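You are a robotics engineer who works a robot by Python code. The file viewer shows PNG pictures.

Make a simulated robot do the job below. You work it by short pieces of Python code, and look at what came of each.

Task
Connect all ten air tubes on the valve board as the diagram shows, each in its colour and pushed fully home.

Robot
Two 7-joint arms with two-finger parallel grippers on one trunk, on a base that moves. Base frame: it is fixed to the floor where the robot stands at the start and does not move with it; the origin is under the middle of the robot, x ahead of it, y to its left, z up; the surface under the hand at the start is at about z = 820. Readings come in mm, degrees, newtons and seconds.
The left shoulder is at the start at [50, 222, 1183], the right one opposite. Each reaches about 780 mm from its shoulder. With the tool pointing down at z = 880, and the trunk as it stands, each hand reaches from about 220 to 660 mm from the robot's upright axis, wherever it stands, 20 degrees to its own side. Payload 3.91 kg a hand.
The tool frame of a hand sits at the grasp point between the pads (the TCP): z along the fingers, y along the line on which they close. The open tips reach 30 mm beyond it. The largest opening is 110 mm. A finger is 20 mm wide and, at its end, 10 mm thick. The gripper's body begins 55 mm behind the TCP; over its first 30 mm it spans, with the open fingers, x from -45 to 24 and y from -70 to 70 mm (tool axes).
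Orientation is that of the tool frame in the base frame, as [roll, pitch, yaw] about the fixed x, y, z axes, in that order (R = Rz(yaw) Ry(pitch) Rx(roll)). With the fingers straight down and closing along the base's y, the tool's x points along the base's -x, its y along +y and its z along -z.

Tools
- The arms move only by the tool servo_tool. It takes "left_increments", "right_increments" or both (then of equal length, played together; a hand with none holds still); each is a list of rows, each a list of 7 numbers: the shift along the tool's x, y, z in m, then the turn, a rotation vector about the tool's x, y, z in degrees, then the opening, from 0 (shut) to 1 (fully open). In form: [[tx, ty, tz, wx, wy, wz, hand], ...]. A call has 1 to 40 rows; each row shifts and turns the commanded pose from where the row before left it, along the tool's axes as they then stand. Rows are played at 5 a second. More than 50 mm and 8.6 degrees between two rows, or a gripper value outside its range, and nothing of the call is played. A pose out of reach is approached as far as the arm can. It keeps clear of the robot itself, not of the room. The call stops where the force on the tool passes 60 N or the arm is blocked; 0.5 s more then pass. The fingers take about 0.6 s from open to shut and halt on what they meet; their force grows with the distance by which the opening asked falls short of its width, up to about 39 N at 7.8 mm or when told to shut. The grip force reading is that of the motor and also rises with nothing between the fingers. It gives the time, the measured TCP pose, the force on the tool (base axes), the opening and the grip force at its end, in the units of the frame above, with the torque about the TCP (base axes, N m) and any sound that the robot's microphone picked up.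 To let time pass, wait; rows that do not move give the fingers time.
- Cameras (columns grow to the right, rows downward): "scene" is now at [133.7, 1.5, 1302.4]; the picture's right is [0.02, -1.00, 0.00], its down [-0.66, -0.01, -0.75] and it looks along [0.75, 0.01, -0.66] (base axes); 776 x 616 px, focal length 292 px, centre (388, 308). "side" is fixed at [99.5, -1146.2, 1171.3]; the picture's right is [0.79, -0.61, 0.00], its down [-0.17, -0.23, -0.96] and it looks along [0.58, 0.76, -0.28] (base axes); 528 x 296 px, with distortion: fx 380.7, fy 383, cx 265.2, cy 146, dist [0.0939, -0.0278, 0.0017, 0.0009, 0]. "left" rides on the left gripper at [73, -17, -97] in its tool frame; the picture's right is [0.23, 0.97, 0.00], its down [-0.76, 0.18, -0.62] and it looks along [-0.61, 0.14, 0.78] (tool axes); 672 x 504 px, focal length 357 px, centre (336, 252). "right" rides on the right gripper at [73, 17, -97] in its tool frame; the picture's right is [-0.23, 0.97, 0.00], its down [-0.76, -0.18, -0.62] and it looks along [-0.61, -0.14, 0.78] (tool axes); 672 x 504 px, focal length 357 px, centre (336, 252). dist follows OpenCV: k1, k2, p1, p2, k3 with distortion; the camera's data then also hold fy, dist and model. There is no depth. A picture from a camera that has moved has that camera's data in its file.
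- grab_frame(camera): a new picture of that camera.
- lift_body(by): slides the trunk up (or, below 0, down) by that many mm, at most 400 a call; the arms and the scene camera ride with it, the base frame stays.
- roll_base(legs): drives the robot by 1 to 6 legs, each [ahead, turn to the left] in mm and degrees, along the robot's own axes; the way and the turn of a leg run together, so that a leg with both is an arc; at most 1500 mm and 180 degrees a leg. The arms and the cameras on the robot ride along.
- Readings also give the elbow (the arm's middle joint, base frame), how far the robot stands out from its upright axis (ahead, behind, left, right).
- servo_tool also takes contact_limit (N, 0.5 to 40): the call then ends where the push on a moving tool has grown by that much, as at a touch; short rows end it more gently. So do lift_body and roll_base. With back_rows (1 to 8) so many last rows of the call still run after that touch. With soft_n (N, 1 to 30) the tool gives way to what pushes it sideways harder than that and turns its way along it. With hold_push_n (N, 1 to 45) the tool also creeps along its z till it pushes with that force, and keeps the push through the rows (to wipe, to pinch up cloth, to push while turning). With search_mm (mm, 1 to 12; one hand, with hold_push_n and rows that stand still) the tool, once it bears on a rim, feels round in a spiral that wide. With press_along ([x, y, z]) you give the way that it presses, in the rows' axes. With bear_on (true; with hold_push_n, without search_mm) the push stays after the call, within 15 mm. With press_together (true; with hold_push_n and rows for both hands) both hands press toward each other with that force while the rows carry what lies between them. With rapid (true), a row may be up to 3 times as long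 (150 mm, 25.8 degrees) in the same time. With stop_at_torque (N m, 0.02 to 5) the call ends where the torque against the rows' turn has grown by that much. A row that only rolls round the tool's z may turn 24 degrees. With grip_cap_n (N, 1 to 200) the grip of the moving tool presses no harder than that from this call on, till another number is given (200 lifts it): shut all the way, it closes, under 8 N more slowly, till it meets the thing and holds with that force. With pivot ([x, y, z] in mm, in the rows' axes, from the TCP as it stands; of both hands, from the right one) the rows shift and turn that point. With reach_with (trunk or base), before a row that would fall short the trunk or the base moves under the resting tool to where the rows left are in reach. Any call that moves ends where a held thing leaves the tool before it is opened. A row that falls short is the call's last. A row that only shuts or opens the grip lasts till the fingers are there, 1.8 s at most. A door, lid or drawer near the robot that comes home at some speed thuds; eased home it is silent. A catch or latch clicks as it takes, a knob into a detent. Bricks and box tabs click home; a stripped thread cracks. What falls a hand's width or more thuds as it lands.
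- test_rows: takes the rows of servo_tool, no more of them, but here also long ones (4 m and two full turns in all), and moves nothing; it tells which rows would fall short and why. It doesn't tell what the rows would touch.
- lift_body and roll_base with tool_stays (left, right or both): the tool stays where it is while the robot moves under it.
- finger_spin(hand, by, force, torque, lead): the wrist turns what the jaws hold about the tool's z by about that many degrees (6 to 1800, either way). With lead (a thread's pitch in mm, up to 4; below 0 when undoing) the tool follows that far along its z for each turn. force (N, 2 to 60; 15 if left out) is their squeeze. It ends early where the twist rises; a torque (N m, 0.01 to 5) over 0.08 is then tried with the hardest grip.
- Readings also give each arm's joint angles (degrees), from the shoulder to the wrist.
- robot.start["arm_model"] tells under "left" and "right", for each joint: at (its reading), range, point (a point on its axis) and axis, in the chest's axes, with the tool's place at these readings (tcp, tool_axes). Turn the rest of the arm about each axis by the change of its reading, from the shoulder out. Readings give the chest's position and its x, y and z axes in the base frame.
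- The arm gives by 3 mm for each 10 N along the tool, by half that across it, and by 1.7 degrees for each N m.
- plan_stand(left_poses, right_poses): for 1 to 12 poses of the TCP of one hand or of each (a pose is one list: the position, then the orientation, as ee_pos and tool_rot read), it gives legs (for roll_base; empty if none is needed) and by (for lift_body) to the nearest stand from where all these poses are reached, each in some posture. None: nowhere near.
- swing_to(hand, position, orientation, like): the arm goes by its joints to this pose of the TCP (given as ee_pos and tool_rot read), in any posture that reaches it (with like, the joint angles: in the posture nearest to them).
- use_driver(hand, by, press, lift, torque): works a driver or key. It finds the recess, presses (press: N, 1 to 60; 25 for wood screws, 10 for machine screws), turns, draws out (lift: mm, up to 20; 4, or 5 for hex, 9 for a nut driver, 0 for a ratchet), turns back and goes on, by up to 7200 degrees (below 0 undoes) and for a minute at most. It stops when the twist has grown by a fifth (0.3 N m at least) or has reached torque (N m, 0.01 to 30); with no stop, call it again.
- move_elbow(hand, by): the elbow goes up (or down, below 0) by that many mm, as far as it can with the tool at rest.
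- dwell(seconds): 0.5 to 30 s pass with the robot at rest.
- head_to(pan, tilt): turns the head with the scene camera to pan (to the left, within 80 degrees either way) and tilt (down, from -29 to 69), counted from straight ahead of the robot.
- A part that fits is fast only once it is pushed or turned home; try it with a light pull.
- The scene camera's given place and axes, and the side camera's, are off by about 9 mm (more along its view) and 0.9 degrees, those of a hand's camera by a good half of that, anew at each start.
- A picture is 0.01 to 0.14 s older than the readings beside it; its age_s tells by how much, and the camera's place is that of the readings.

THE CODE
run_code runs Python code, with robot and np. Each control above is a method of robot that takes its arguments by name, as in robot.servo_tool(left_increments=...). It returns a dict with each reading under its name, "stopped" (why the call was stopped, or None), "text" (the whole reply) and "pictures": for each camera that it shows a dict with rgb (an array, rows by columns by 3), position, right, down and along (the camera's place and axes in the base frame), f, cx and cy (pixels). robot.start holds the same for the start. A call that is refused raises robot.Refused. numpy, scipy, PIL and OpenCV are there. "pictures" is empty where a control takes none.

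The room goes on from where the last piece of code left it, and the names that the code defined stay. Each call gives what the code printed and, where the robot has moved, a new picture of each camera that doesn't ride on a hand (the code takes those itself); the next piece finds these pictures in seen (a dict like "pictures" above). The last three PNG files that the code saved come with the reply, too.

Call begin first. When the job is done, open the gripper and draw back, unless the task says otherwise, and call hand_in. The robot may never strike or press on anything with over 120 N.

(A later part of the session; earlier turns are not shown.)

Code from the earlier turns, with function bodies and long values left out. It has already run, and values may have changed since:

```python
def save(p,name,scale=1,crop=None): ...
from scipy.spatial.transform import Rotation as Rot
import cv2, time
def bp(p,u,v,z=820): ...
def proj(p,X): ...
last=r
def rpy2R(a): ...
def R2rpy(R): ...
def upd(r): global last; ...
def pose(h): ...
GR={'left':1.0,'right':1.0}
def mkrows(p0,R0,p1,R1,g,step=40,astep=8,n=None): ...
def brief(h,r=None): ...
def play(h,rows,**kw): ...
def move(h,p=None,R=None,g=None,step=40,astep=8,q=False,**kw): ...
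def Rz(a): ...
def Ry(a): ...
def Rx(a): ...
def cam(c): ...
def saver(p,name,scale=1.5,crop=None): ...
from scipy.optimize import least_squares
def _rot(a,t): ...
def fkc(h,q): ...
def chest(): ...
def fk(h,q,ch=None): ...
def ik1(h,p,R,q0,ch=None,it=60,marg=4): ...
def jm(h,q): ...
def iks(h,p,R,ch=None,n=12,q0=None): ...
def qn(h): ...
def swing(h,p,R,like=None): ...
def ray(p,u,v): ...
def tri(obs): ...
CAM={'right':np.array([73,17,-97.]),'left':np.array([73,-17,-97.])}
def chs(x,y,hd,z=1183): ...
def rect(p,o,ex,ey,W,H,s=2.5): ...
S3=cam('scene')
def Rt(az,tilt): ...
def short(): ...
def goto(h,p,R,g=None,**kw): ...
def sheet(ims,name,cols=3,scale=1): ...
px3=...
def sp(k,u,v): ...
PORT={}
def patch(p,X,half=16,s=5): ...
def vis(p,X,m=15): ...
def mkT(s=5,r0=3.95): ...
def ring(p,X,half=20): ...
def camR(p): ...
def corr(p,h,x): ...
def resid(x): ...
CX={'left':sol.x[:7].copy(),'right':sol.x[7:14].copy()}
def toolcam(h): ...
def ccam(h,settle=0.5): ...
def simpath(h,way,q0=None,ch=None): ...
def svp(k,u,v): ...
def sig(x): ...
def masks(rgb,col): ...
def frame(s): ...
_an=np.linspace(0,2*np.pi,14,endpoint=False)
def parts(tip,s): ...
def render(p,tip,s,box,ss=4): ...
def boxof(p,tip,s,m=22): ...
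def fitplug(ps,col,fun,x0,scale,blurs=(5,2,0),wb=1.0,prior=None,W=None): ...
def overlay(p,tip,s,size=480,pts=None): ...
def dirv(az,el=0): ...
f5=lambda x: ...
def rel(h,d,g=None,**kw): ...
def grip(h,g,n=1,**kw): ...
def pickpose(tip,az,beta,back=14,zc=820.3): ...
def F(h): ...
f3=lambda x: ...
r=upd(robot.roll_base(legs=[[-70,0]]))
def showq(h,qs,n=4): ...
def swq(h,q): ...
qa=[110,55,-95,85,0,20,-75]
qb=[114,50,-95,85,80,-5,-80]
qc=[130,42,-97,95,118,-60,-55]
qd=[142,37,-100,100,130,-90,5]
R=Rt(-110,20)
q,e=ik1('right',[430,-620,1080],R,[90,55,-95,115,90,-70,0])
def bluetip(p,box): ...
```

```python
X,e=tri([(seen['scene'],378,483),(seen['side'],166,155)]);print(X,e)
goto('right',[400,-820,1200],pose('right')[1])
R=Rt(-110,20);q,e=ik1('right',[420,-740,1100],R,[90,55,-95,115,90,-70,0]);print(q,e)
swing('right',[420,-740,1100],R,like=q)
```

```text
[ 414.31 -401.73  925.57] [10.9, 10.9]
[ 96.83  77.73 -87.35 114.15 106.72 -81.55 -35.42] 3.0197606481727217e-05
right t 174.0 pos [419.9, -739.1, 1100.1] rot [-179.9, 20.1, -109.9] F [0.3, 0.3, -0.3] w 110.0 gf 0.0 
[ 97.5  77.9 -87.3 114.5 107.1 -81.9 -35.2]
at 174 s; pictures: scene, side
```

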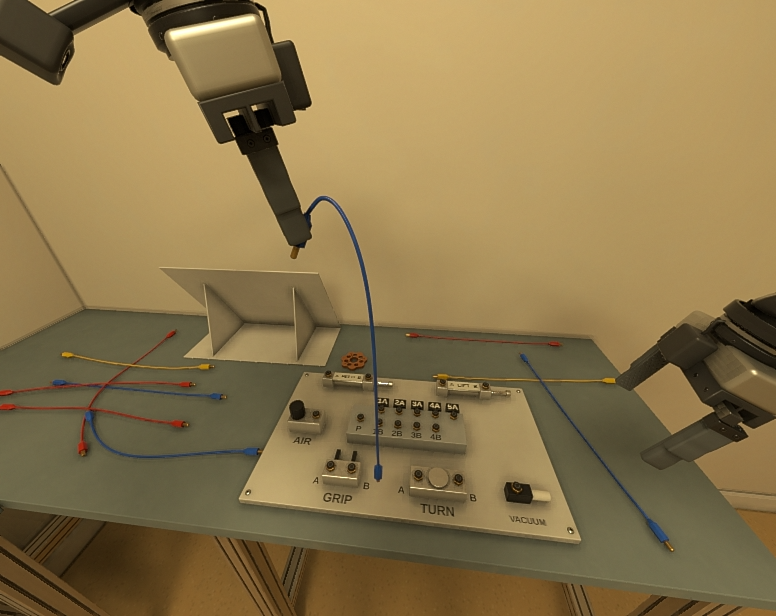

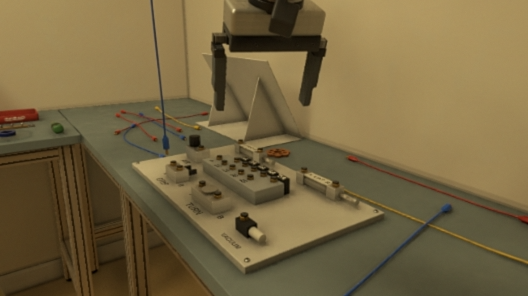

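```python
def corr2(p,x):
    q=dict(p);Rc=camR(p);q['position']=np.array(p['position'])+Rc@x[:3];q['right'],q['down'],q['along']=(Rc@Rot.from_rotvec(np.radians(x[3:6])).as_matrix()).T;return q
def proj(p,X):
    d=np.array(X,float)-p['position']; z=d@p['along'];x=(d@p['right'])/z;y=(d@p['down'])/z
    if 'dist' in p:
        k1,k2,p1,p2,_=p['dist'];r2=x*x+y*y;f=1+k1*r2+k2*r2*r2;x,y=x*f+2*p1*x*y+p2*(r2+2*x*x),y*f+p1*(r2+2*y*y)+2*p2*x*y
        return np.array([p['cx']+p['f']*x,p['cy']+p['fy']*y]).T
    return np.array([p['cx']+p['f']*x,p['cy']+p['f']*y]).T
sd={'AIR':(604,440),'P':(657,467),'1B':(673,484),'2B':(697,497),'3B':(722,511),'4B':(750,526),'1A':(710,476),'2A':(736,490),'3A':(762,503),'4A':(791,517),'5A':(821,534),'FA':(722,422),'FB':(780,448),'LA':(911,505),'LB':(1008,547),'GA':(520,487),'GB':(540,498),'TA':(605,546),'TB':(652,580),'VAC':(733,643)}
D0=robot.start['pictures']['side'];pw=np.array([.08,.08,.06,.6,.6,.6])
s=least_squares(lambda x:np.r_[np.ravel([proj(corr2(D0,x),PORT[k])-(np.array(sd[k])/3-0.33) for k in sd]),x*pw],np.zeros(6));CX['side']=s.x;print(s.x,np.std(s.fun))
s=least_squares(lambda x:np.r_[np.ravel([proj(corr2(S3,x),PORT[k])-(np.array(px3[k])/3-0.33+[180,160]) for k in px3]),x*pw],np.zeros(6));CX['scene']=s.x;print(s.x,np.std(s.fun))
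def fcam(c): return corr2(cam(c),CX[c])
print(tri([(corr2(seen['scene'],CX['scene']),378,482),(corr2(seen['side'],CX['side']),166,155)]),pose('left')[0])
goto('left',[460,-350,1400],Rt(118,5),step=15);print(qn('left'));upd(robot.dwell(seconds=6))
goto('right',[450,-560,1030],Rt(-110,30),g=0.5);H1=ccam('right');print(qn('right'))
sheet([H1],'a.png',1,1.5)
```

```text
[ 4.19  4.6   9.68  0.19  0.37 -0.24] 0.33867560883188574
[ 10.81   5.97 -21.73   0.03  -0.29  -0.32] 0.3080207288469775
(array([ 411.24, -414.15,  920.11]), [0.3, 0.3]) [ 411.7 -341.1 1322. ]
[ 140.2   18.2  -98.9   61.9  131.9 -112.6   -8.8]
[ 85.7  53.9 -91.4 118.   90.2 -57.6  -9.5]
at 184 s; pictures: scene, side, a.png
```

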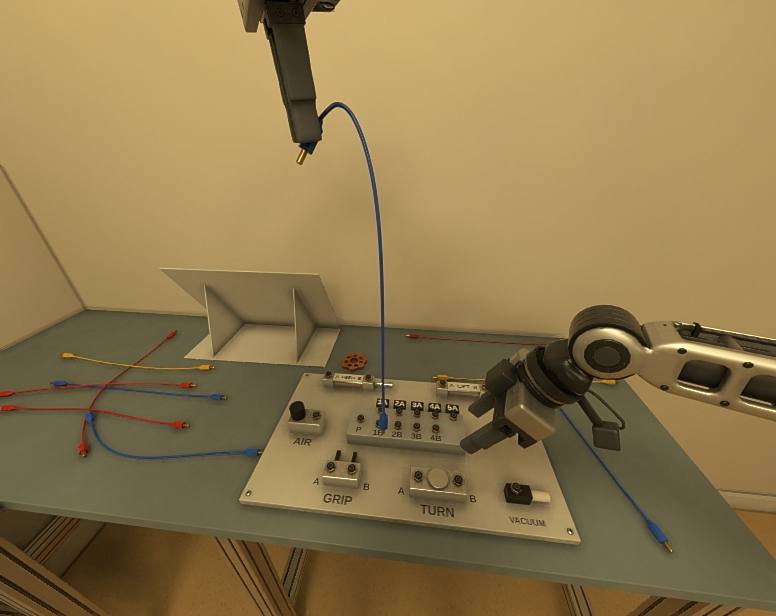

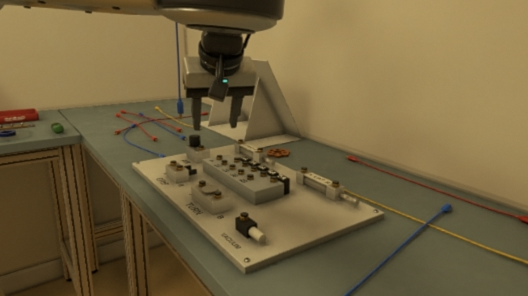

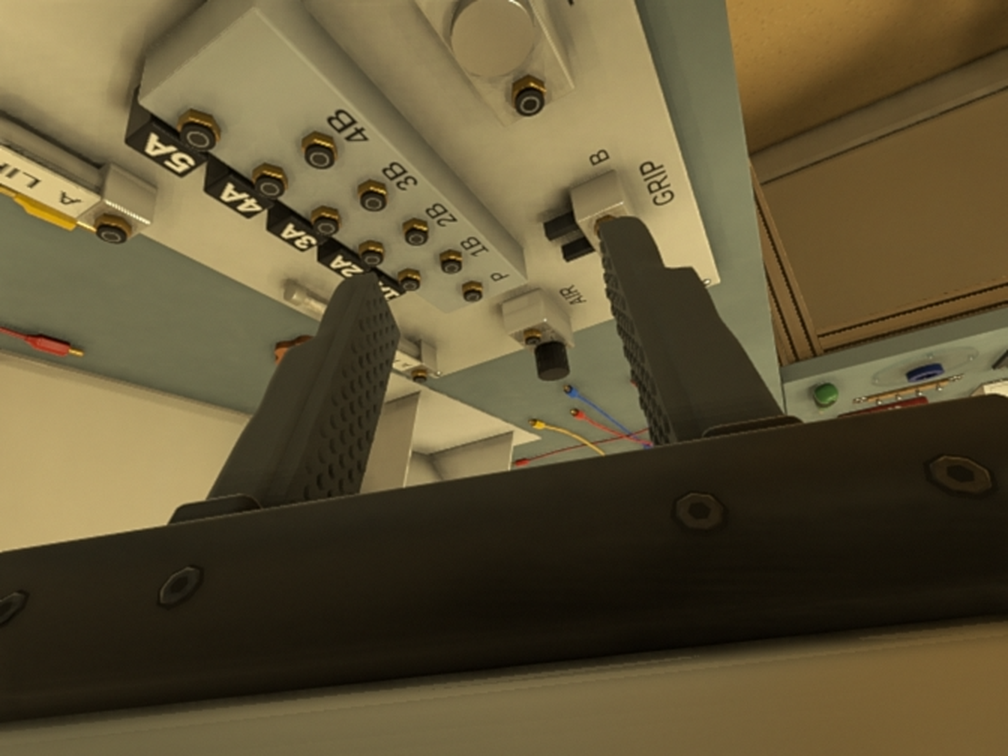

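```python
Xh,e=tri([(corr2(seen['scene'],CX['scene']),383,432),(corr2(seen['side'],CX['side']),180,115)]);print(Xh,e)
BA=35
def sv(b): return np.array([np.sin(np.radians(b)),0,np.cos(np.radians(b))])
TIPA=np.array([0,0,21])+27.5*sv(BA)
def tpose(tip,R,tt): return np.array(tip)-R@tt
HV=[]
for az in(-150,-80):
    R=Rt(az,25);goto('right',tpose(Xh,R,[10,0,85]),R,g=0.7);HV.append(ccam('right'));print(qn('right'))
fh=lambda x:(x[:3],np.array([np.radians(x[3]),np.radians(x[4]),-1])/np.linalg.norm([np.radians(x[3]),np.radians(x[4]),1]))
x,sc=fitplug(HV,'blue',fh,[*Xh,0,0],[4,4,4,3,3],blurs=(9,4,1.5,0));print(x,sc)
sheet([overlay(p,*fh(x)) for p in HV],'a.png',2);sheet(HV,'b.png',2)
```

```text
[ 442.8  -420.52 1000.51] [2.4, 2.4]
[ 97.8  22.4 -91.1 120.6  74.2 -78.   68.8]
[ 89.6  27.9 -83.6 100.9 103.3 -74.2 -30.1]
[ 446.53 -418.86  991.62    0.51    0.69] 0.41
at 189 s; pictures: scene, side, a.png, b.png
```

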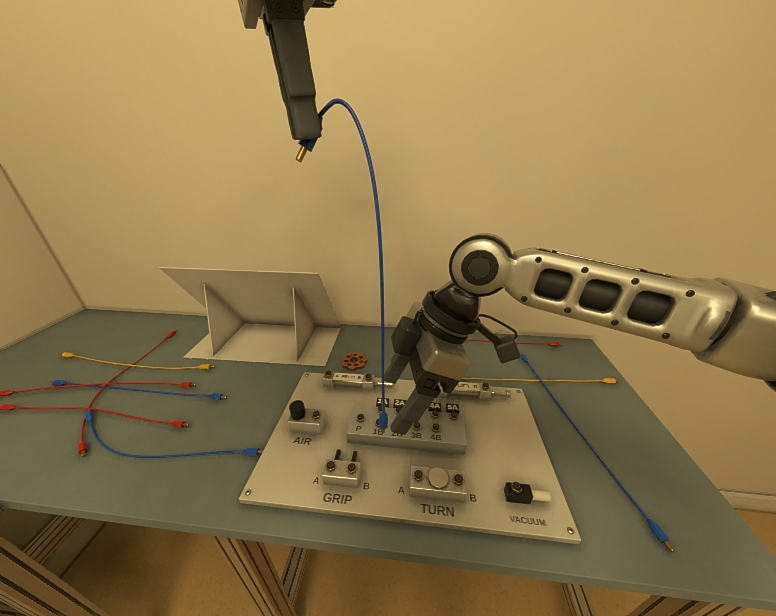

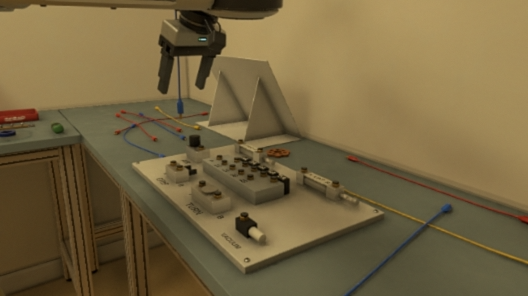

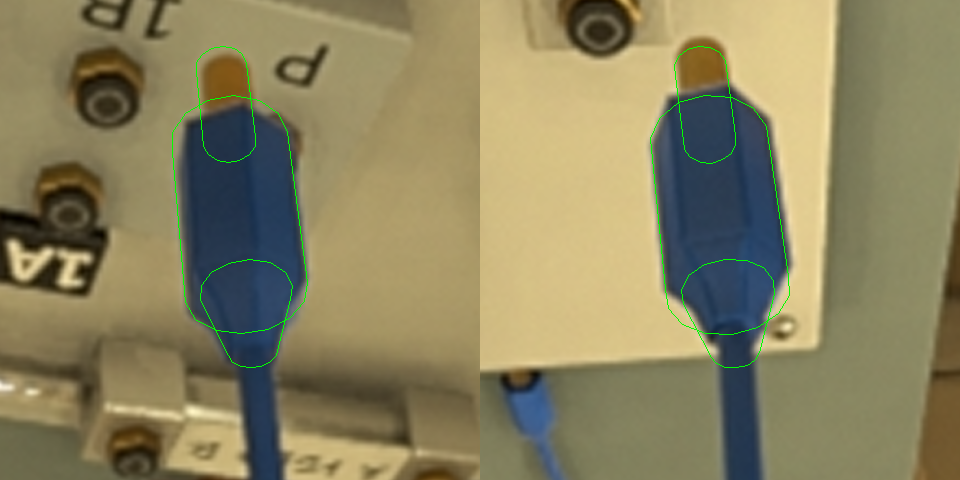

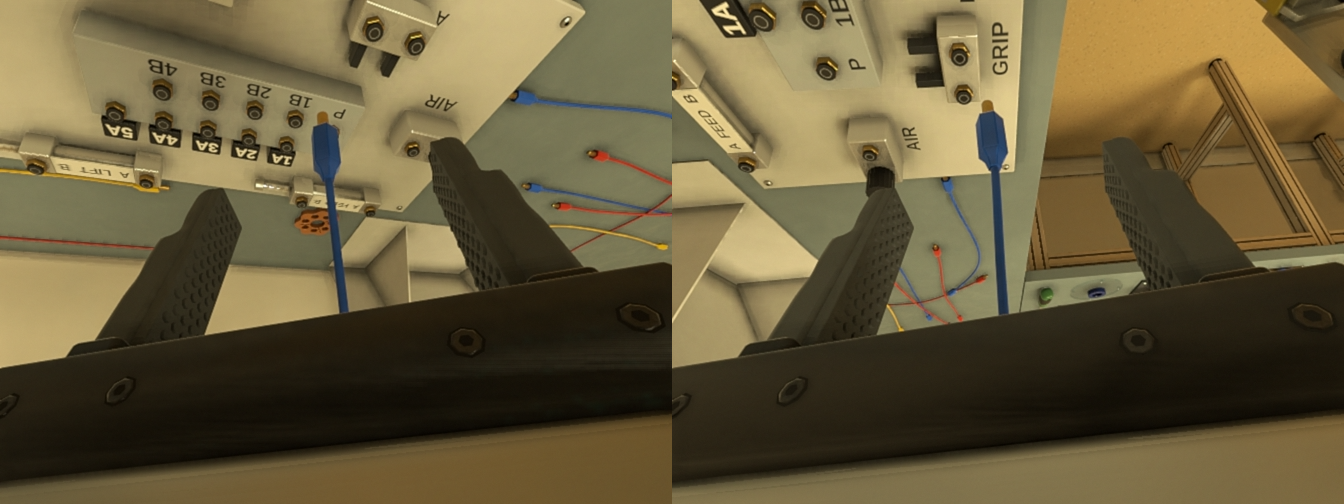

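```python
Xh=x[:3].copy();R=Rt(-115,BA)
goto('right',tpose(Xh,R,TIPA)+dirv(-115)*30+[0,0,10],R,g=0.4)
goto('right',tpose(Xh,R,TIPA),R,step=10)
P=ccam('right',1.0);Sc=fcam('scene')
fv=lambda x:(x[:3],np.array([0,0,-1.]))
x,sc=fitplug([P],'blue',fv,Xh,[1,1,1],blurs=(2,0));print(x,sc,P['tR'].T@(x-P['tp']),TIPA)
sheet([overlay(P,*fv(x)),overlay(Sc,*fv(x))],'a.png',2);save(P,'b.png',1.5)
```

```text
[ 448.19 -417.35  989.35] 0.49 [14.42 -0.71 46.56] [15.77  0.   43.53]
at 192 s; pictures: scene, side, a.png, b.png
```

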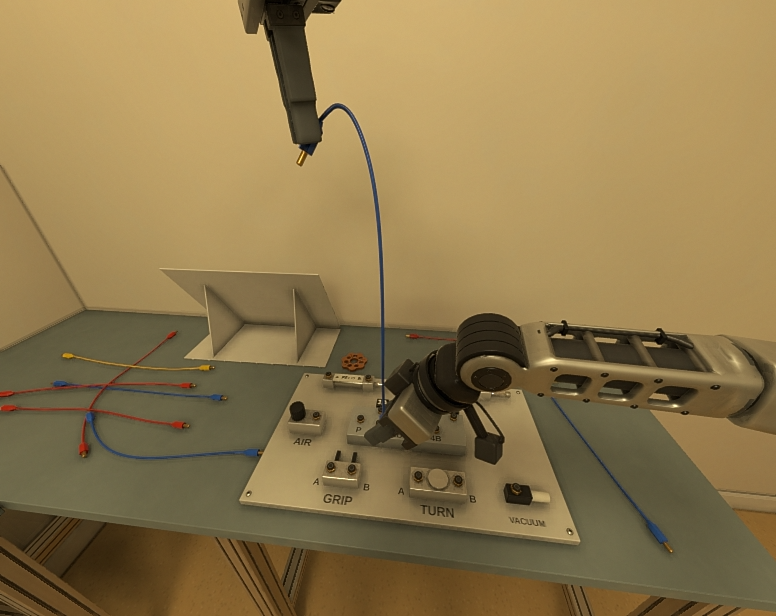

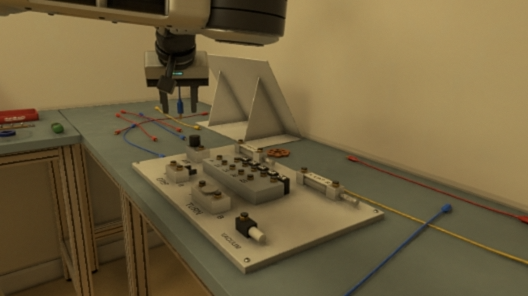

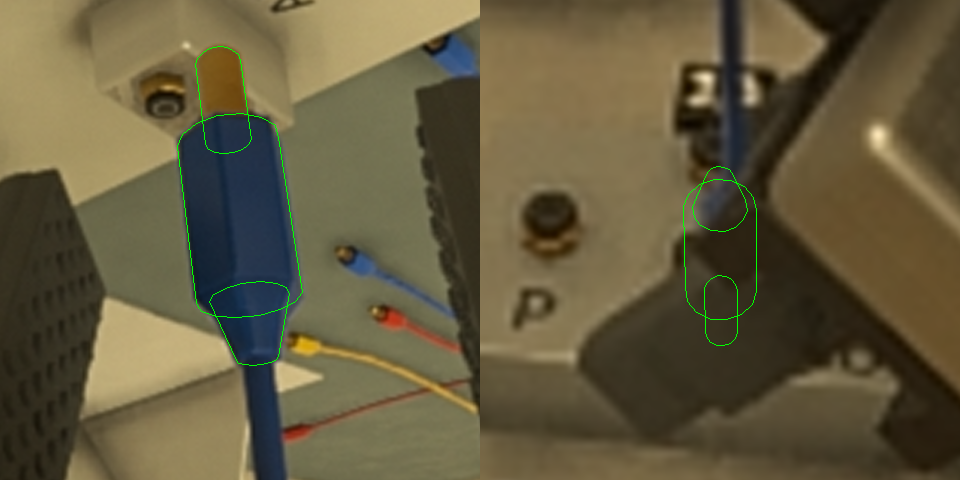

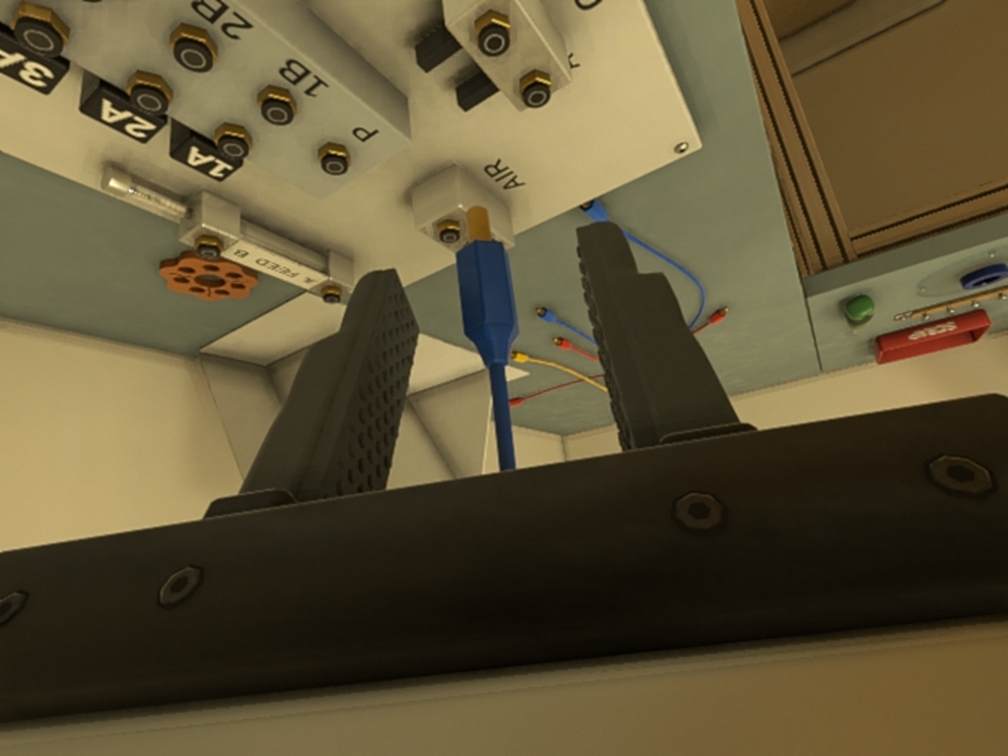

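```python
grip('right',0.18);grip('right',0);brief('right')
PR=ccam('right',0)
goto('left',[460,-330,1200],Rt(118,25),step=20)
goto('right',[440,-520,1150],Rt(-100,30),step=20)
goto('left',[440,-330,1150],Rt(100,30),step=20)
PR2=ccam('right');PL2=ccam('left',0)
sheet([PR,PR2,PL2],'a.png',3,0.8);print(qn('left'),qn('right'))
```

```text
right t 193.5 pos [441.9, -429.5, 1035.5] rot [-179.9, 34.9, -114.8] F [0.3, -0.1, 0.0] w 11.0 gf 39.1 
[ 115.6   54.9 -102.4  117.6  115.9  -62.4  -18.6] [ 94.9  45.6 -78.4 113.8 105.9 -73.  -12.8]
at 200 s; pictures: scene, side, a.png
```

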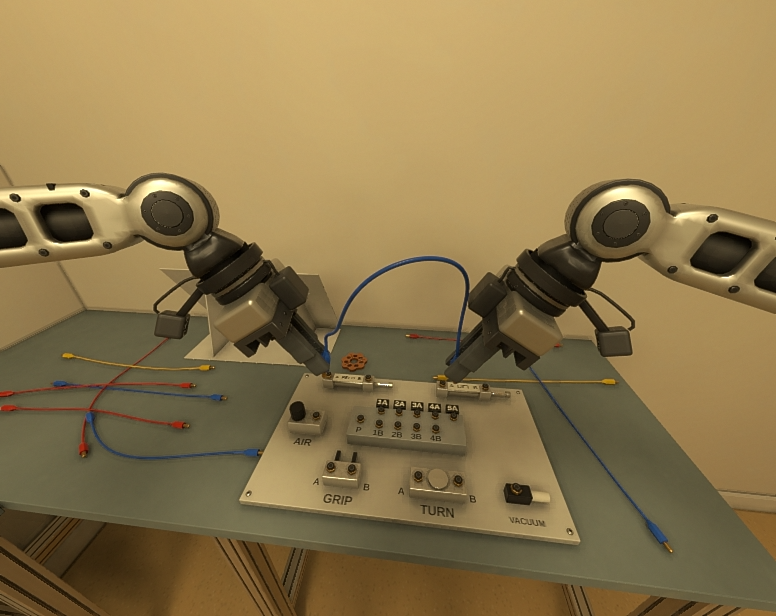

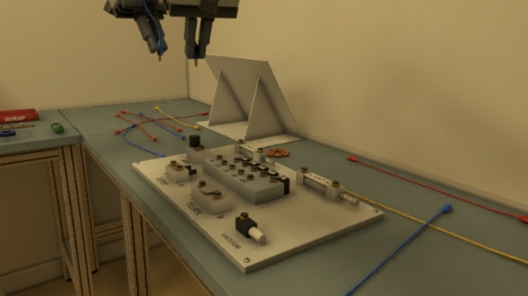

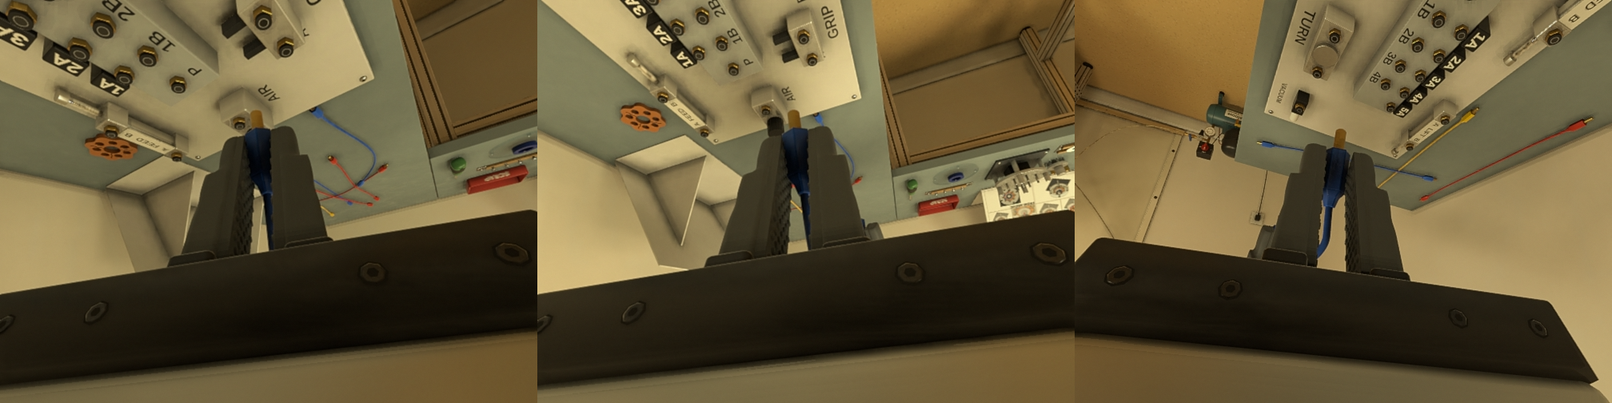

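```python
def nv(b): return np.array([np.cos(np.radians(b)),0,-np.sin(np.radians(b))])
def tiptab(b,back=14): return np.array([-10,0,30])+5.5*nv(b)+(13+back)*sv(b)
def tcam(P):
    q=toolcam(P['h']);q['rgb']=P['rgb'];return q
def fmask(h,w=11.5):
    tc=toolcam(h);sg=np.sign(CAM[h][1]);m=np.ones((504,672),np.float32)
    pts=np.array([[x,sg*y,z] for x in(-10.5,10.5) for y in(w/2-0.5,w/2+12) for z in(-30,30.5)])
    cv2.fillConvexPoly(m,cv2.convexHull(proj(tc,pts).round().astype(np.int32)),0);return m
HOLD={}
def inhand(h,col,b,t0,P=None):
    P=P or ccam(h,0);tc=tcam(P);f=lambda x:(t0+x[0]*sv(b)+[0,x[1],0],sv(b))
    x,sc=fitplug([tc],col,f,[0,0],[1.5,1],blurs=(2,0),W=[fmask(h)],wb=0.5)
    HOLD[h]=dict(col=col,b=b,tip=f(x)[0]);print(h,'inhand',x,sc,'tip',f(x)[0]);return overlay(tc,*f(x))
sheet([inhand('left','blue',40,tiptab(40),PL2),inhand('right','blue',35,TIPA,PR2)],'a.png',2,1.5)
```

```text
left inhand [ 1.03 -0.92] 0.18 tip [12.23 -0.92 47.94]
right inhand [-0.11  0.96] 0.18 tip [15.71  0.96 43.43]
at 200 s; pictures: a.png
```

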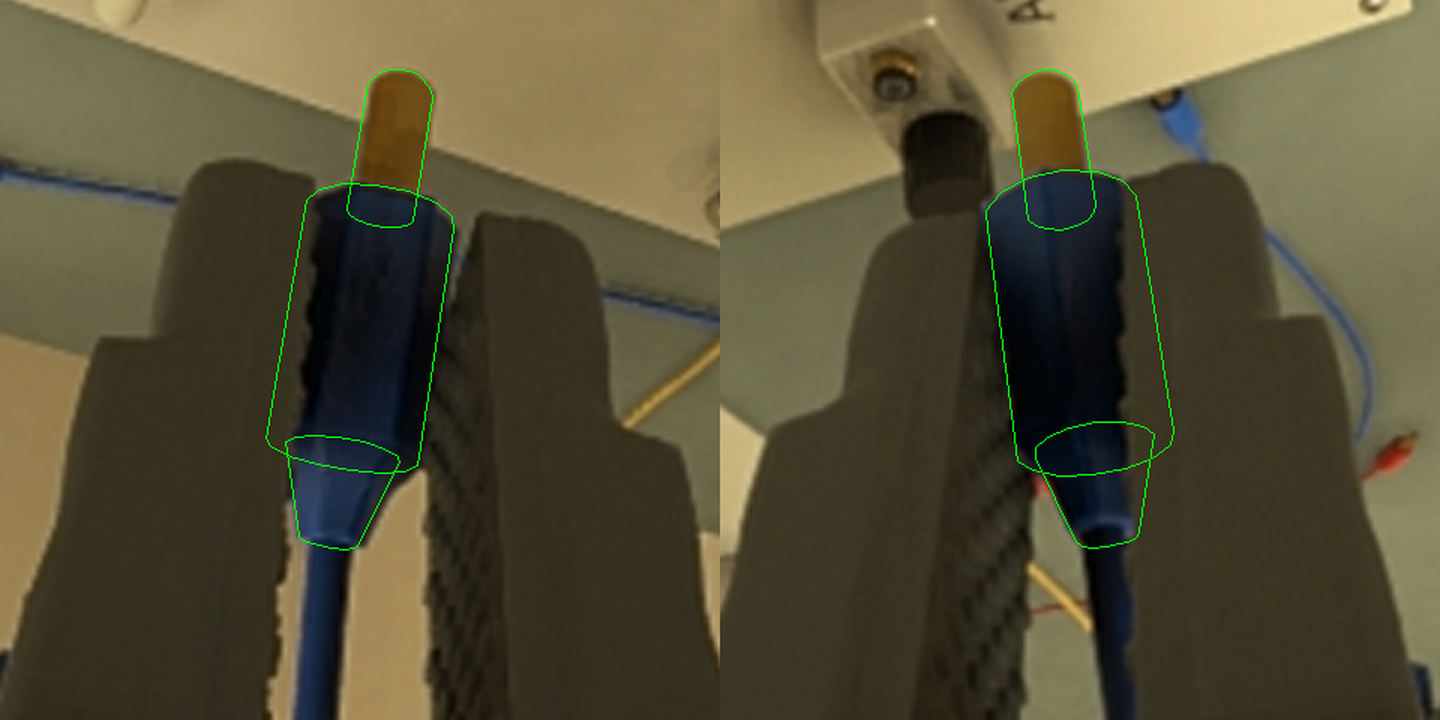

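```python
def both(pl,Rl,pr,Rr_,step=25,astep=8,**kw):
    a=mkrows(*pose('left'),pl,Rl,GR['left'],step,astep);b=mkrows(*pose('right'),pr,Rr_,GR['right'],step,astep);n=max(len(a),len(b))
    a=mkrows(*pose('left'),pl,Rl,GR['left'],n=n);b=mkrows(*pose('right'),pr,Rr_,GR['right'],n=n)
    for i in range(0,n,40):
        r=upd(robot.servo_tool(left_increments=a[i:i+40],right_increments=b[i:i+40],**kw))
        if r['stopped'] or short(): print(r['stopped'],short());break
def over(h,k,az,dz):
    R=Rt(az,HOLD[h]['b']);return tpose(PORT[k]+[0,0,dz],R,HOLD[h]['tip']),R
DONE=set()
def relocal(P,pr=True):
    ob=[]
    for k in PORT:
        if k in DONE or not vis(P,PORT[k],12):continue
        d=PORT[k]-P['position']
        if -d[2]/np.linalg.norm(d)<0.33 or np.linalg.norm(d)>330:continue
        X,c=ring(P,PORT[k],10)
        if c>0.6: ob.append((k,proj(P,X)))
    def res(x):
        q=dict(P);q['position']=P['position']+x
        return np.r_[np.ravel([proj(q,PORT[k])-uv for k,uv in ob]),x*0.6]
    x=least_squares(res,np.zeros(3),loss='soft_l1',f_scale=0.7).x if ob else np.zeros(3)
    if pr: print('reloc',[k for k,_ in ob],x)
    q=dict(P);q['position']=P['position']+x;q['tp']=P['tp']+x;return q
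def tipw(P): return P['tp']+P['tR']@HOLD[P['h']]['tip']
def circ(X,r): return np.array(X)+r*np.c_[np.cos(_an),np.sin(_an),0*_an]
def look(h,k,settle=0.5):
    P=relocal(ccam(h,settle));t=tipw(P);print(h,k,'tip-port',t-PORT[k],'axis',P['tR']@sv(HOLD[h]['b']),'F',F(h))
    return P,t-PORT[k],overlay(P,t,P['tR']@sv(HOLD[h]['b']),pts=[circ(PORT[k],4)])
both(*over('left','1A',150,70),*over('right','LA',-115,130))
goto('left',*over('left','1A',150,14),step=10)
P,d,im=look('left','1A');rel('left',[-d[0],-d[1],4-d[2]]);P,d,im2=look('left','1A')
sheet([im,im2],'a.png',2,1.5);save(P,'b.png',1.5);print(qn('left'),qn('right'))
```

```text
reloc ['P', '1A', '2A', '3A', '4A', '1B', '2B', '3B', '4B', 'FB'] [-0.04  1.86  0.63]
left 1A tip-port [-1.47  0.69 14.47] axis [-0.01  0.01 -1.  ] F [ 0.1 -0.2 -0.4]
reloc ['P', '2A', '3A', '2B', '3B', '4B'] [-1.42  1.17  1.62]
left 1A tip-port [-0.25 -0.23  3.96] axis [-0.01  0.01 -1.  ] F [-0.6  0.1  0.6]
[  84.8   29.1 -114.    95.9   40.9  -40.4   68.3] [ 83.7  19.7 -81.4  45.8 106.1 -65.  -47. ]
at 206 s; pictures: scene, side, a.png, b.png
```

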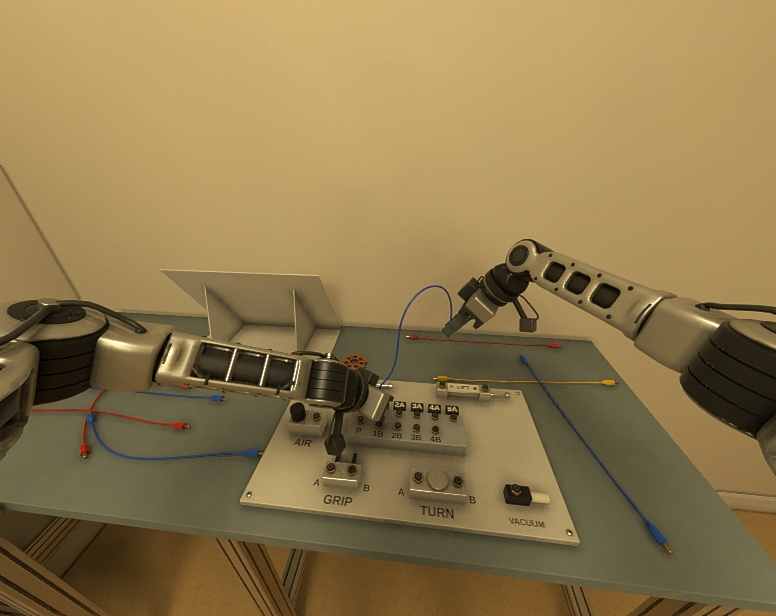

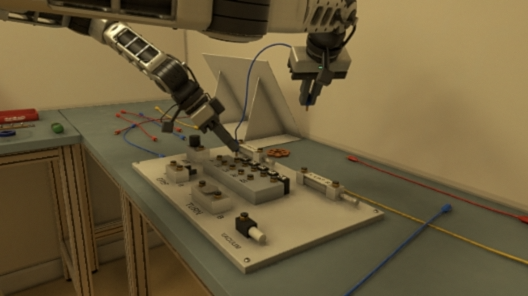

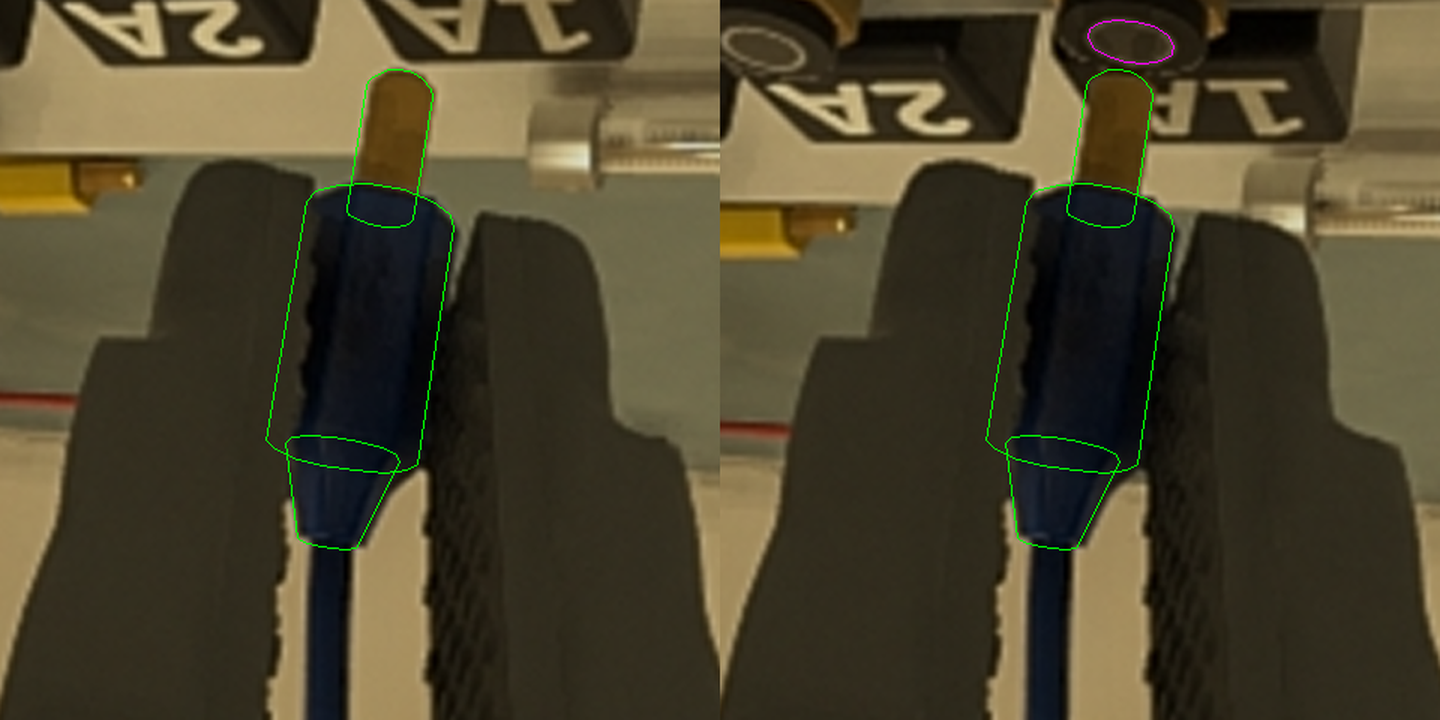

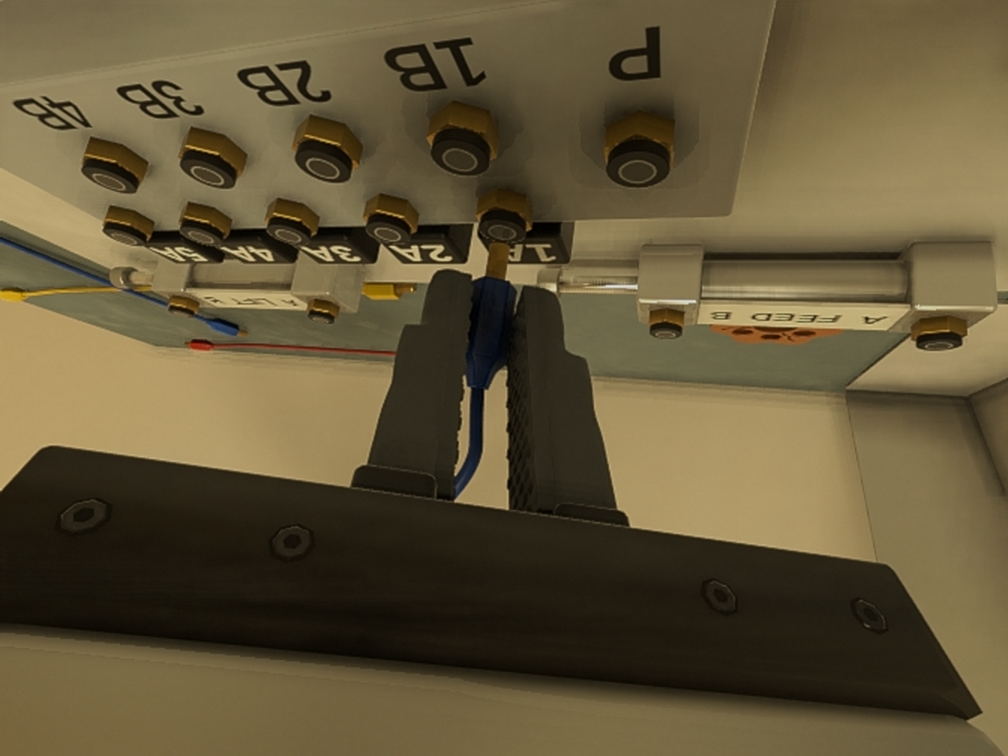

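```python
def extra():
    return [l for l in last['text'].split('\n') if any(w in l for w in('sound','heard','click','microphone'))]
def stepz(h,dz,dx=0,dy=0):
    p,R=pose(h);rows=mkrows(p,R,p+[dx,dy,dz],R,GR[h],n=1)+[[0,0,0,0,0,0,GR[h]]]*2
    return play(h,rows)
rel('left',[0.25,0.2,0]);z=4;ims=[]
for i in range(9):
    stepz('left',-1.5);z-=1.5;print(z,last['left_ee_pos'],F('left'),last['left_moment'],extra())
    if F('left')[2]>9:break
P,d,im=look('left','1A',0);save(im,'a.png',1.5)
```

```text
2.5 [575.8, -394.0, 921.9] [-0.5  0.2  0. ] [-0.03, 0.02, 0.02] []
1.0 [574.7, -393.8, 920.1] [-0.4 -0.1  0.1] [-0.04, 0.0, -0.02] []
-0.5 [575.2, -393.7, 918.8] [-0.1 -0.2 -0.4] [0.0, 0.0, -0.02] []
-2.0 [575.6, -393.3, 917.7] [-1.  -0.6  0.6] [-0.05, -0.05, -0.01] []
-3.5 [575.6, -394.0, 916.2] [ 0.6 -0.5  1.5] [-0.06, -0.07, -0.02] []
-5.0 [577.7, -392.5, 914.2] [ 2.2 -1.5  2.4] [-0.09, -0.13, -0.03] []
-6.5 [576.4, -393.3, 914.1] [ 1.3 -1.4  4.4] [-0.11, -0.16, 0.0] []
-8.0 [575.5, -393.6, 913.3] [ 2.2 -2.5  3. ] [-0.14, -0.17, -0.01] []
-9.5 [575.3, -394.3, 912.8] [-0.4 -1.7  4.1] [-0.11, -0.08, -0.05] []
reloc ['P', '2A', '1B', '2B', '3B'] [-0.92  0.16  0.04]
left 1A tip-port [ 0.51 -0.55 -7.2 ] axis [-0.  0. -1.] F [-0.4 -1.7  4.1]
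at 212 s; pictures: scene, side, a.png
```

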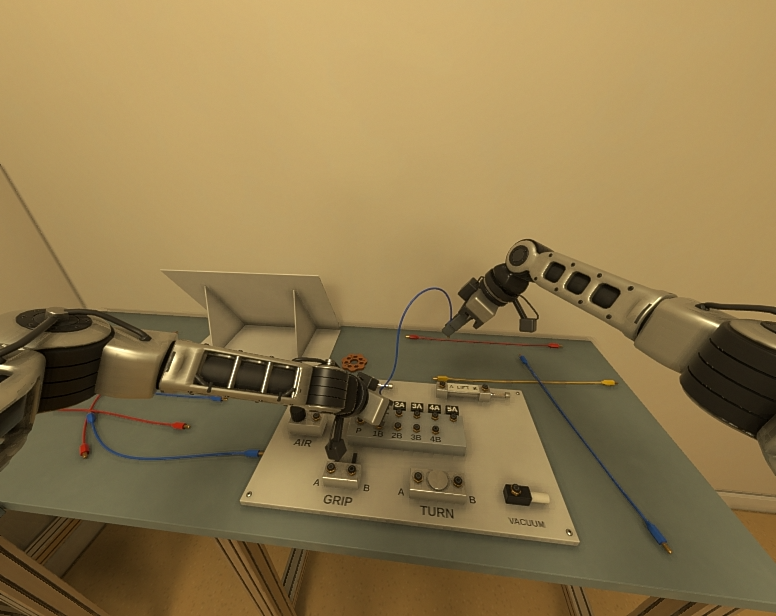

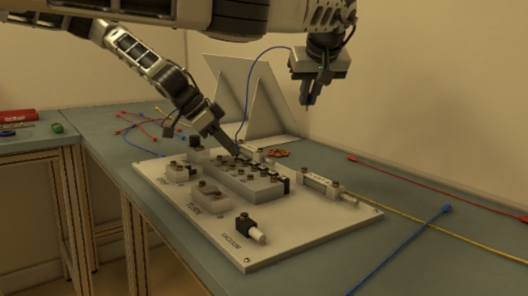

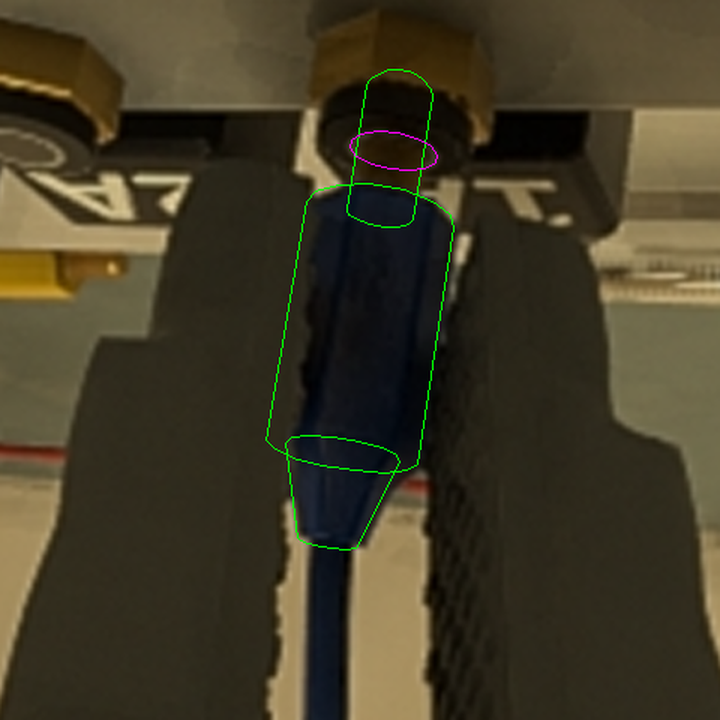

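```python
for i in range(12):
    stepz('left',-1.5);z-=1.5;print(z,last['left_ee_pos'],F('left'),last['left_moment'],extra())
    if F('left')[2]>22:break
P,d,im=look('left','1A',0);save(im,'a.png',1.5);print(last['text'][-500:])
```

```text
-11.0 [575.8, -394.2, 910.8] [ 1.3 -1.2  5.8] [-0.1, -0.2, -0.04] []
-12.5 [575.7, -394.1, 910.3] [ 1.3 -1.1  8.2] [-0.13, -0.16, -0.04] []
-14.0 [576.6, -394.8, 909.8] [-0.7 -0.2  8.9] [-0.13, -0.18, -0.03] []
-15.5 [575.7, -392.3, 909.8] [ 0.6 -0.6 11.4] [-0.1, -0.21, 0.01] []
-17.0 [575.8, -393.9, 905.9] [ 1.3 -1.6  8.8] [-0.16, -0.2, 0.02] ['heard: snap']
-18.5 [576.1, -393.8, 905.5] [ 0.8 -1.6  7.9] [-0.14, -0.17, -0.05] []
-20.0 [576.0, -393.8, 905.4] [ 0.2 -0.4 12.8] [-0.13, -0.2, 0.01] []
-21.5 [576.0, -393.8, 905.4] [-0.2  0.8 14.1] [-0.15, -0.2, -0.01] []
-23.0 [575.9, -393.8, 905.4] [-0.9  0.3 15.6] [-0.12, -0.2, 0.03] []
-24.5 [575.9, -393.8, 905.3] [-2.   1.3 18.5] [-0.09, -0.2, 0.0] []
-26.0 [575.8, -393.7, 905.3] [-2.5  2.7 22.5] [-0.1, -0.18, 0.02] []
reloc ['1B', '2B'] [-0.12  0.48 -0.17]
left 1A tip-port [  1.21  -1.05 -13.7 ] axis [ 0.01 -0.   -1.  ] F [-2.5  2.7 22.5]
width: 11.0
right_grip_force: 38.6
right_joint angles: [83.6, 19.8, -81.4, 46.0, 106.0, -64.8, -46.9]
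right_elbow: [366.4, -752.4, 1197.2]
left joints allow a turn about the tool's z of: [280.0, -180.0]
trunk travel left (down, up): [-469.0, 14.0]
robot x, y, heading: [39.3, -435.1, -2.4]
stands out: [691.0, 293.0, 419.0, 369.0]
chest position: [39.5, -434.0, 1229.8]
chest axes: [[0.9993, -0.0379, 0.0023], [0.0379, 0.9993, 0.0], [-0.0023, 0.0001, 1.0]]
head pan, tilt: [5.0, 29.9]
stops so far: 1
at 220 s; pictures: scene, side, a.png
```

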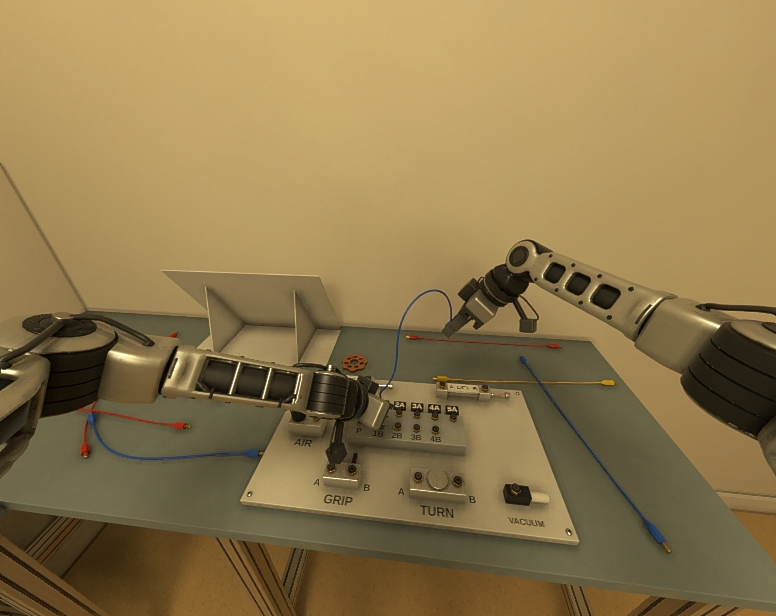

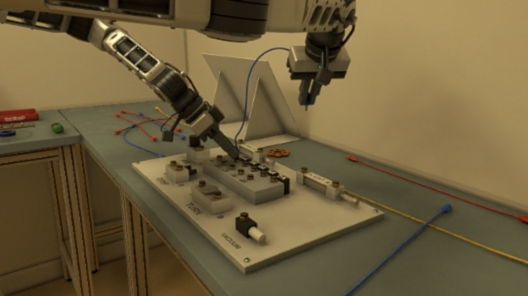

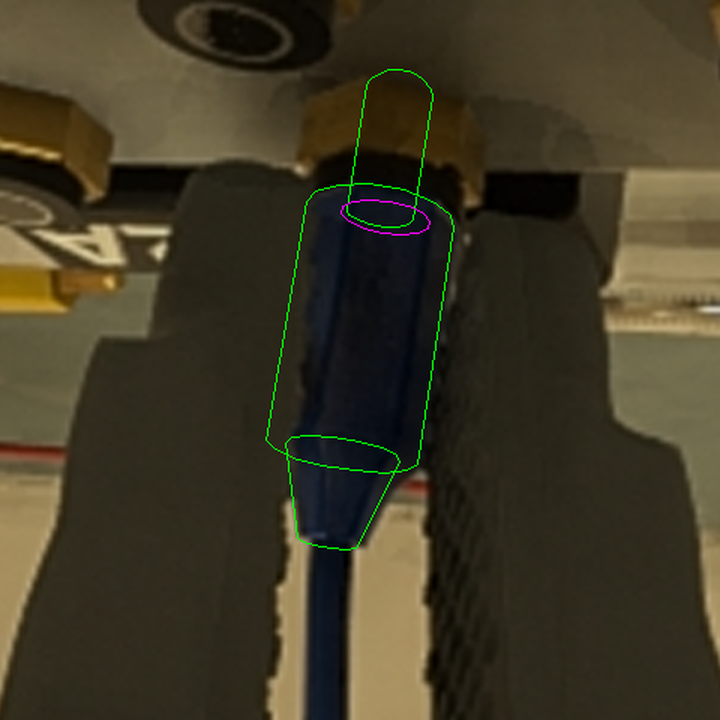

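```python
stepz('left',9);print(last['left_ee_pos'],F('left'))
for i in range(6):
    stepz('left',1.3);print(last['left_ee_pos'],F('left'),extra())
    if F('left')[2]<-2.5:break
stepz('left',-1.5);print(last['left_ee_pos'],F('left'))
grip('left',0.2,2);brief('left');DONE.add('1A')
P=ccam('left',0);im1=overlay(P,PORT['1A']-[0,0,13],np.array([0,0,-1.]))
R=pose('left')[1];rel('left',-R[:,2]*40,step=8,contact_limit=5);brief('left')
P=relocal(ccam('left'));im2=overlay(P,PORT['1A']-[0,0,13],np.array([0,0,-1.]))
goto('left',[430,-260,1080],Rt(140,30))
sheet([im1,im2],'a.png',2,1.3)
```

```text
[576.2, -393.9, 905.5] [ 0.9 -0.6  7. ]
[576.2, -393.9, 905.5] [ 2.3 -2.   5.7] []
[576.3, -393.9, 905.6] [ 1.8 -2.3  1.8] []
[576.4, -393.9, 905.6] [ 3.5 -3.2  0.8] []
[576.4, -394.0, 905.6] [ 3.6 -3.1 -0.5] []
[576.5, -394.0, 905.7] [ 4.8 -4.2 -4.8] []
[576.4, -394.0, 905.7] [ 3.4 -3.1 -0.5]
left t 226.7 pos [576.3, -393.8, 905.4] rot [-180.0, 39.8, 150.1] F [0.5, -0.8, 0.3] w 22.2 gf 0.1 
left t 228.8 pos [553.4, -379.1, 937.4] rot [-180.0, 39.8, 150.2] F [0.1, 0.1, -0.2] w 22.2 gf 0.0 
reloc ['P', '2A', '3A', '4A', '1B', '2B', '3B', '4B', 'FB'] [-1.03 -0.3  -0.74]
at 231 s; pictures: scene, side, a.png
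```

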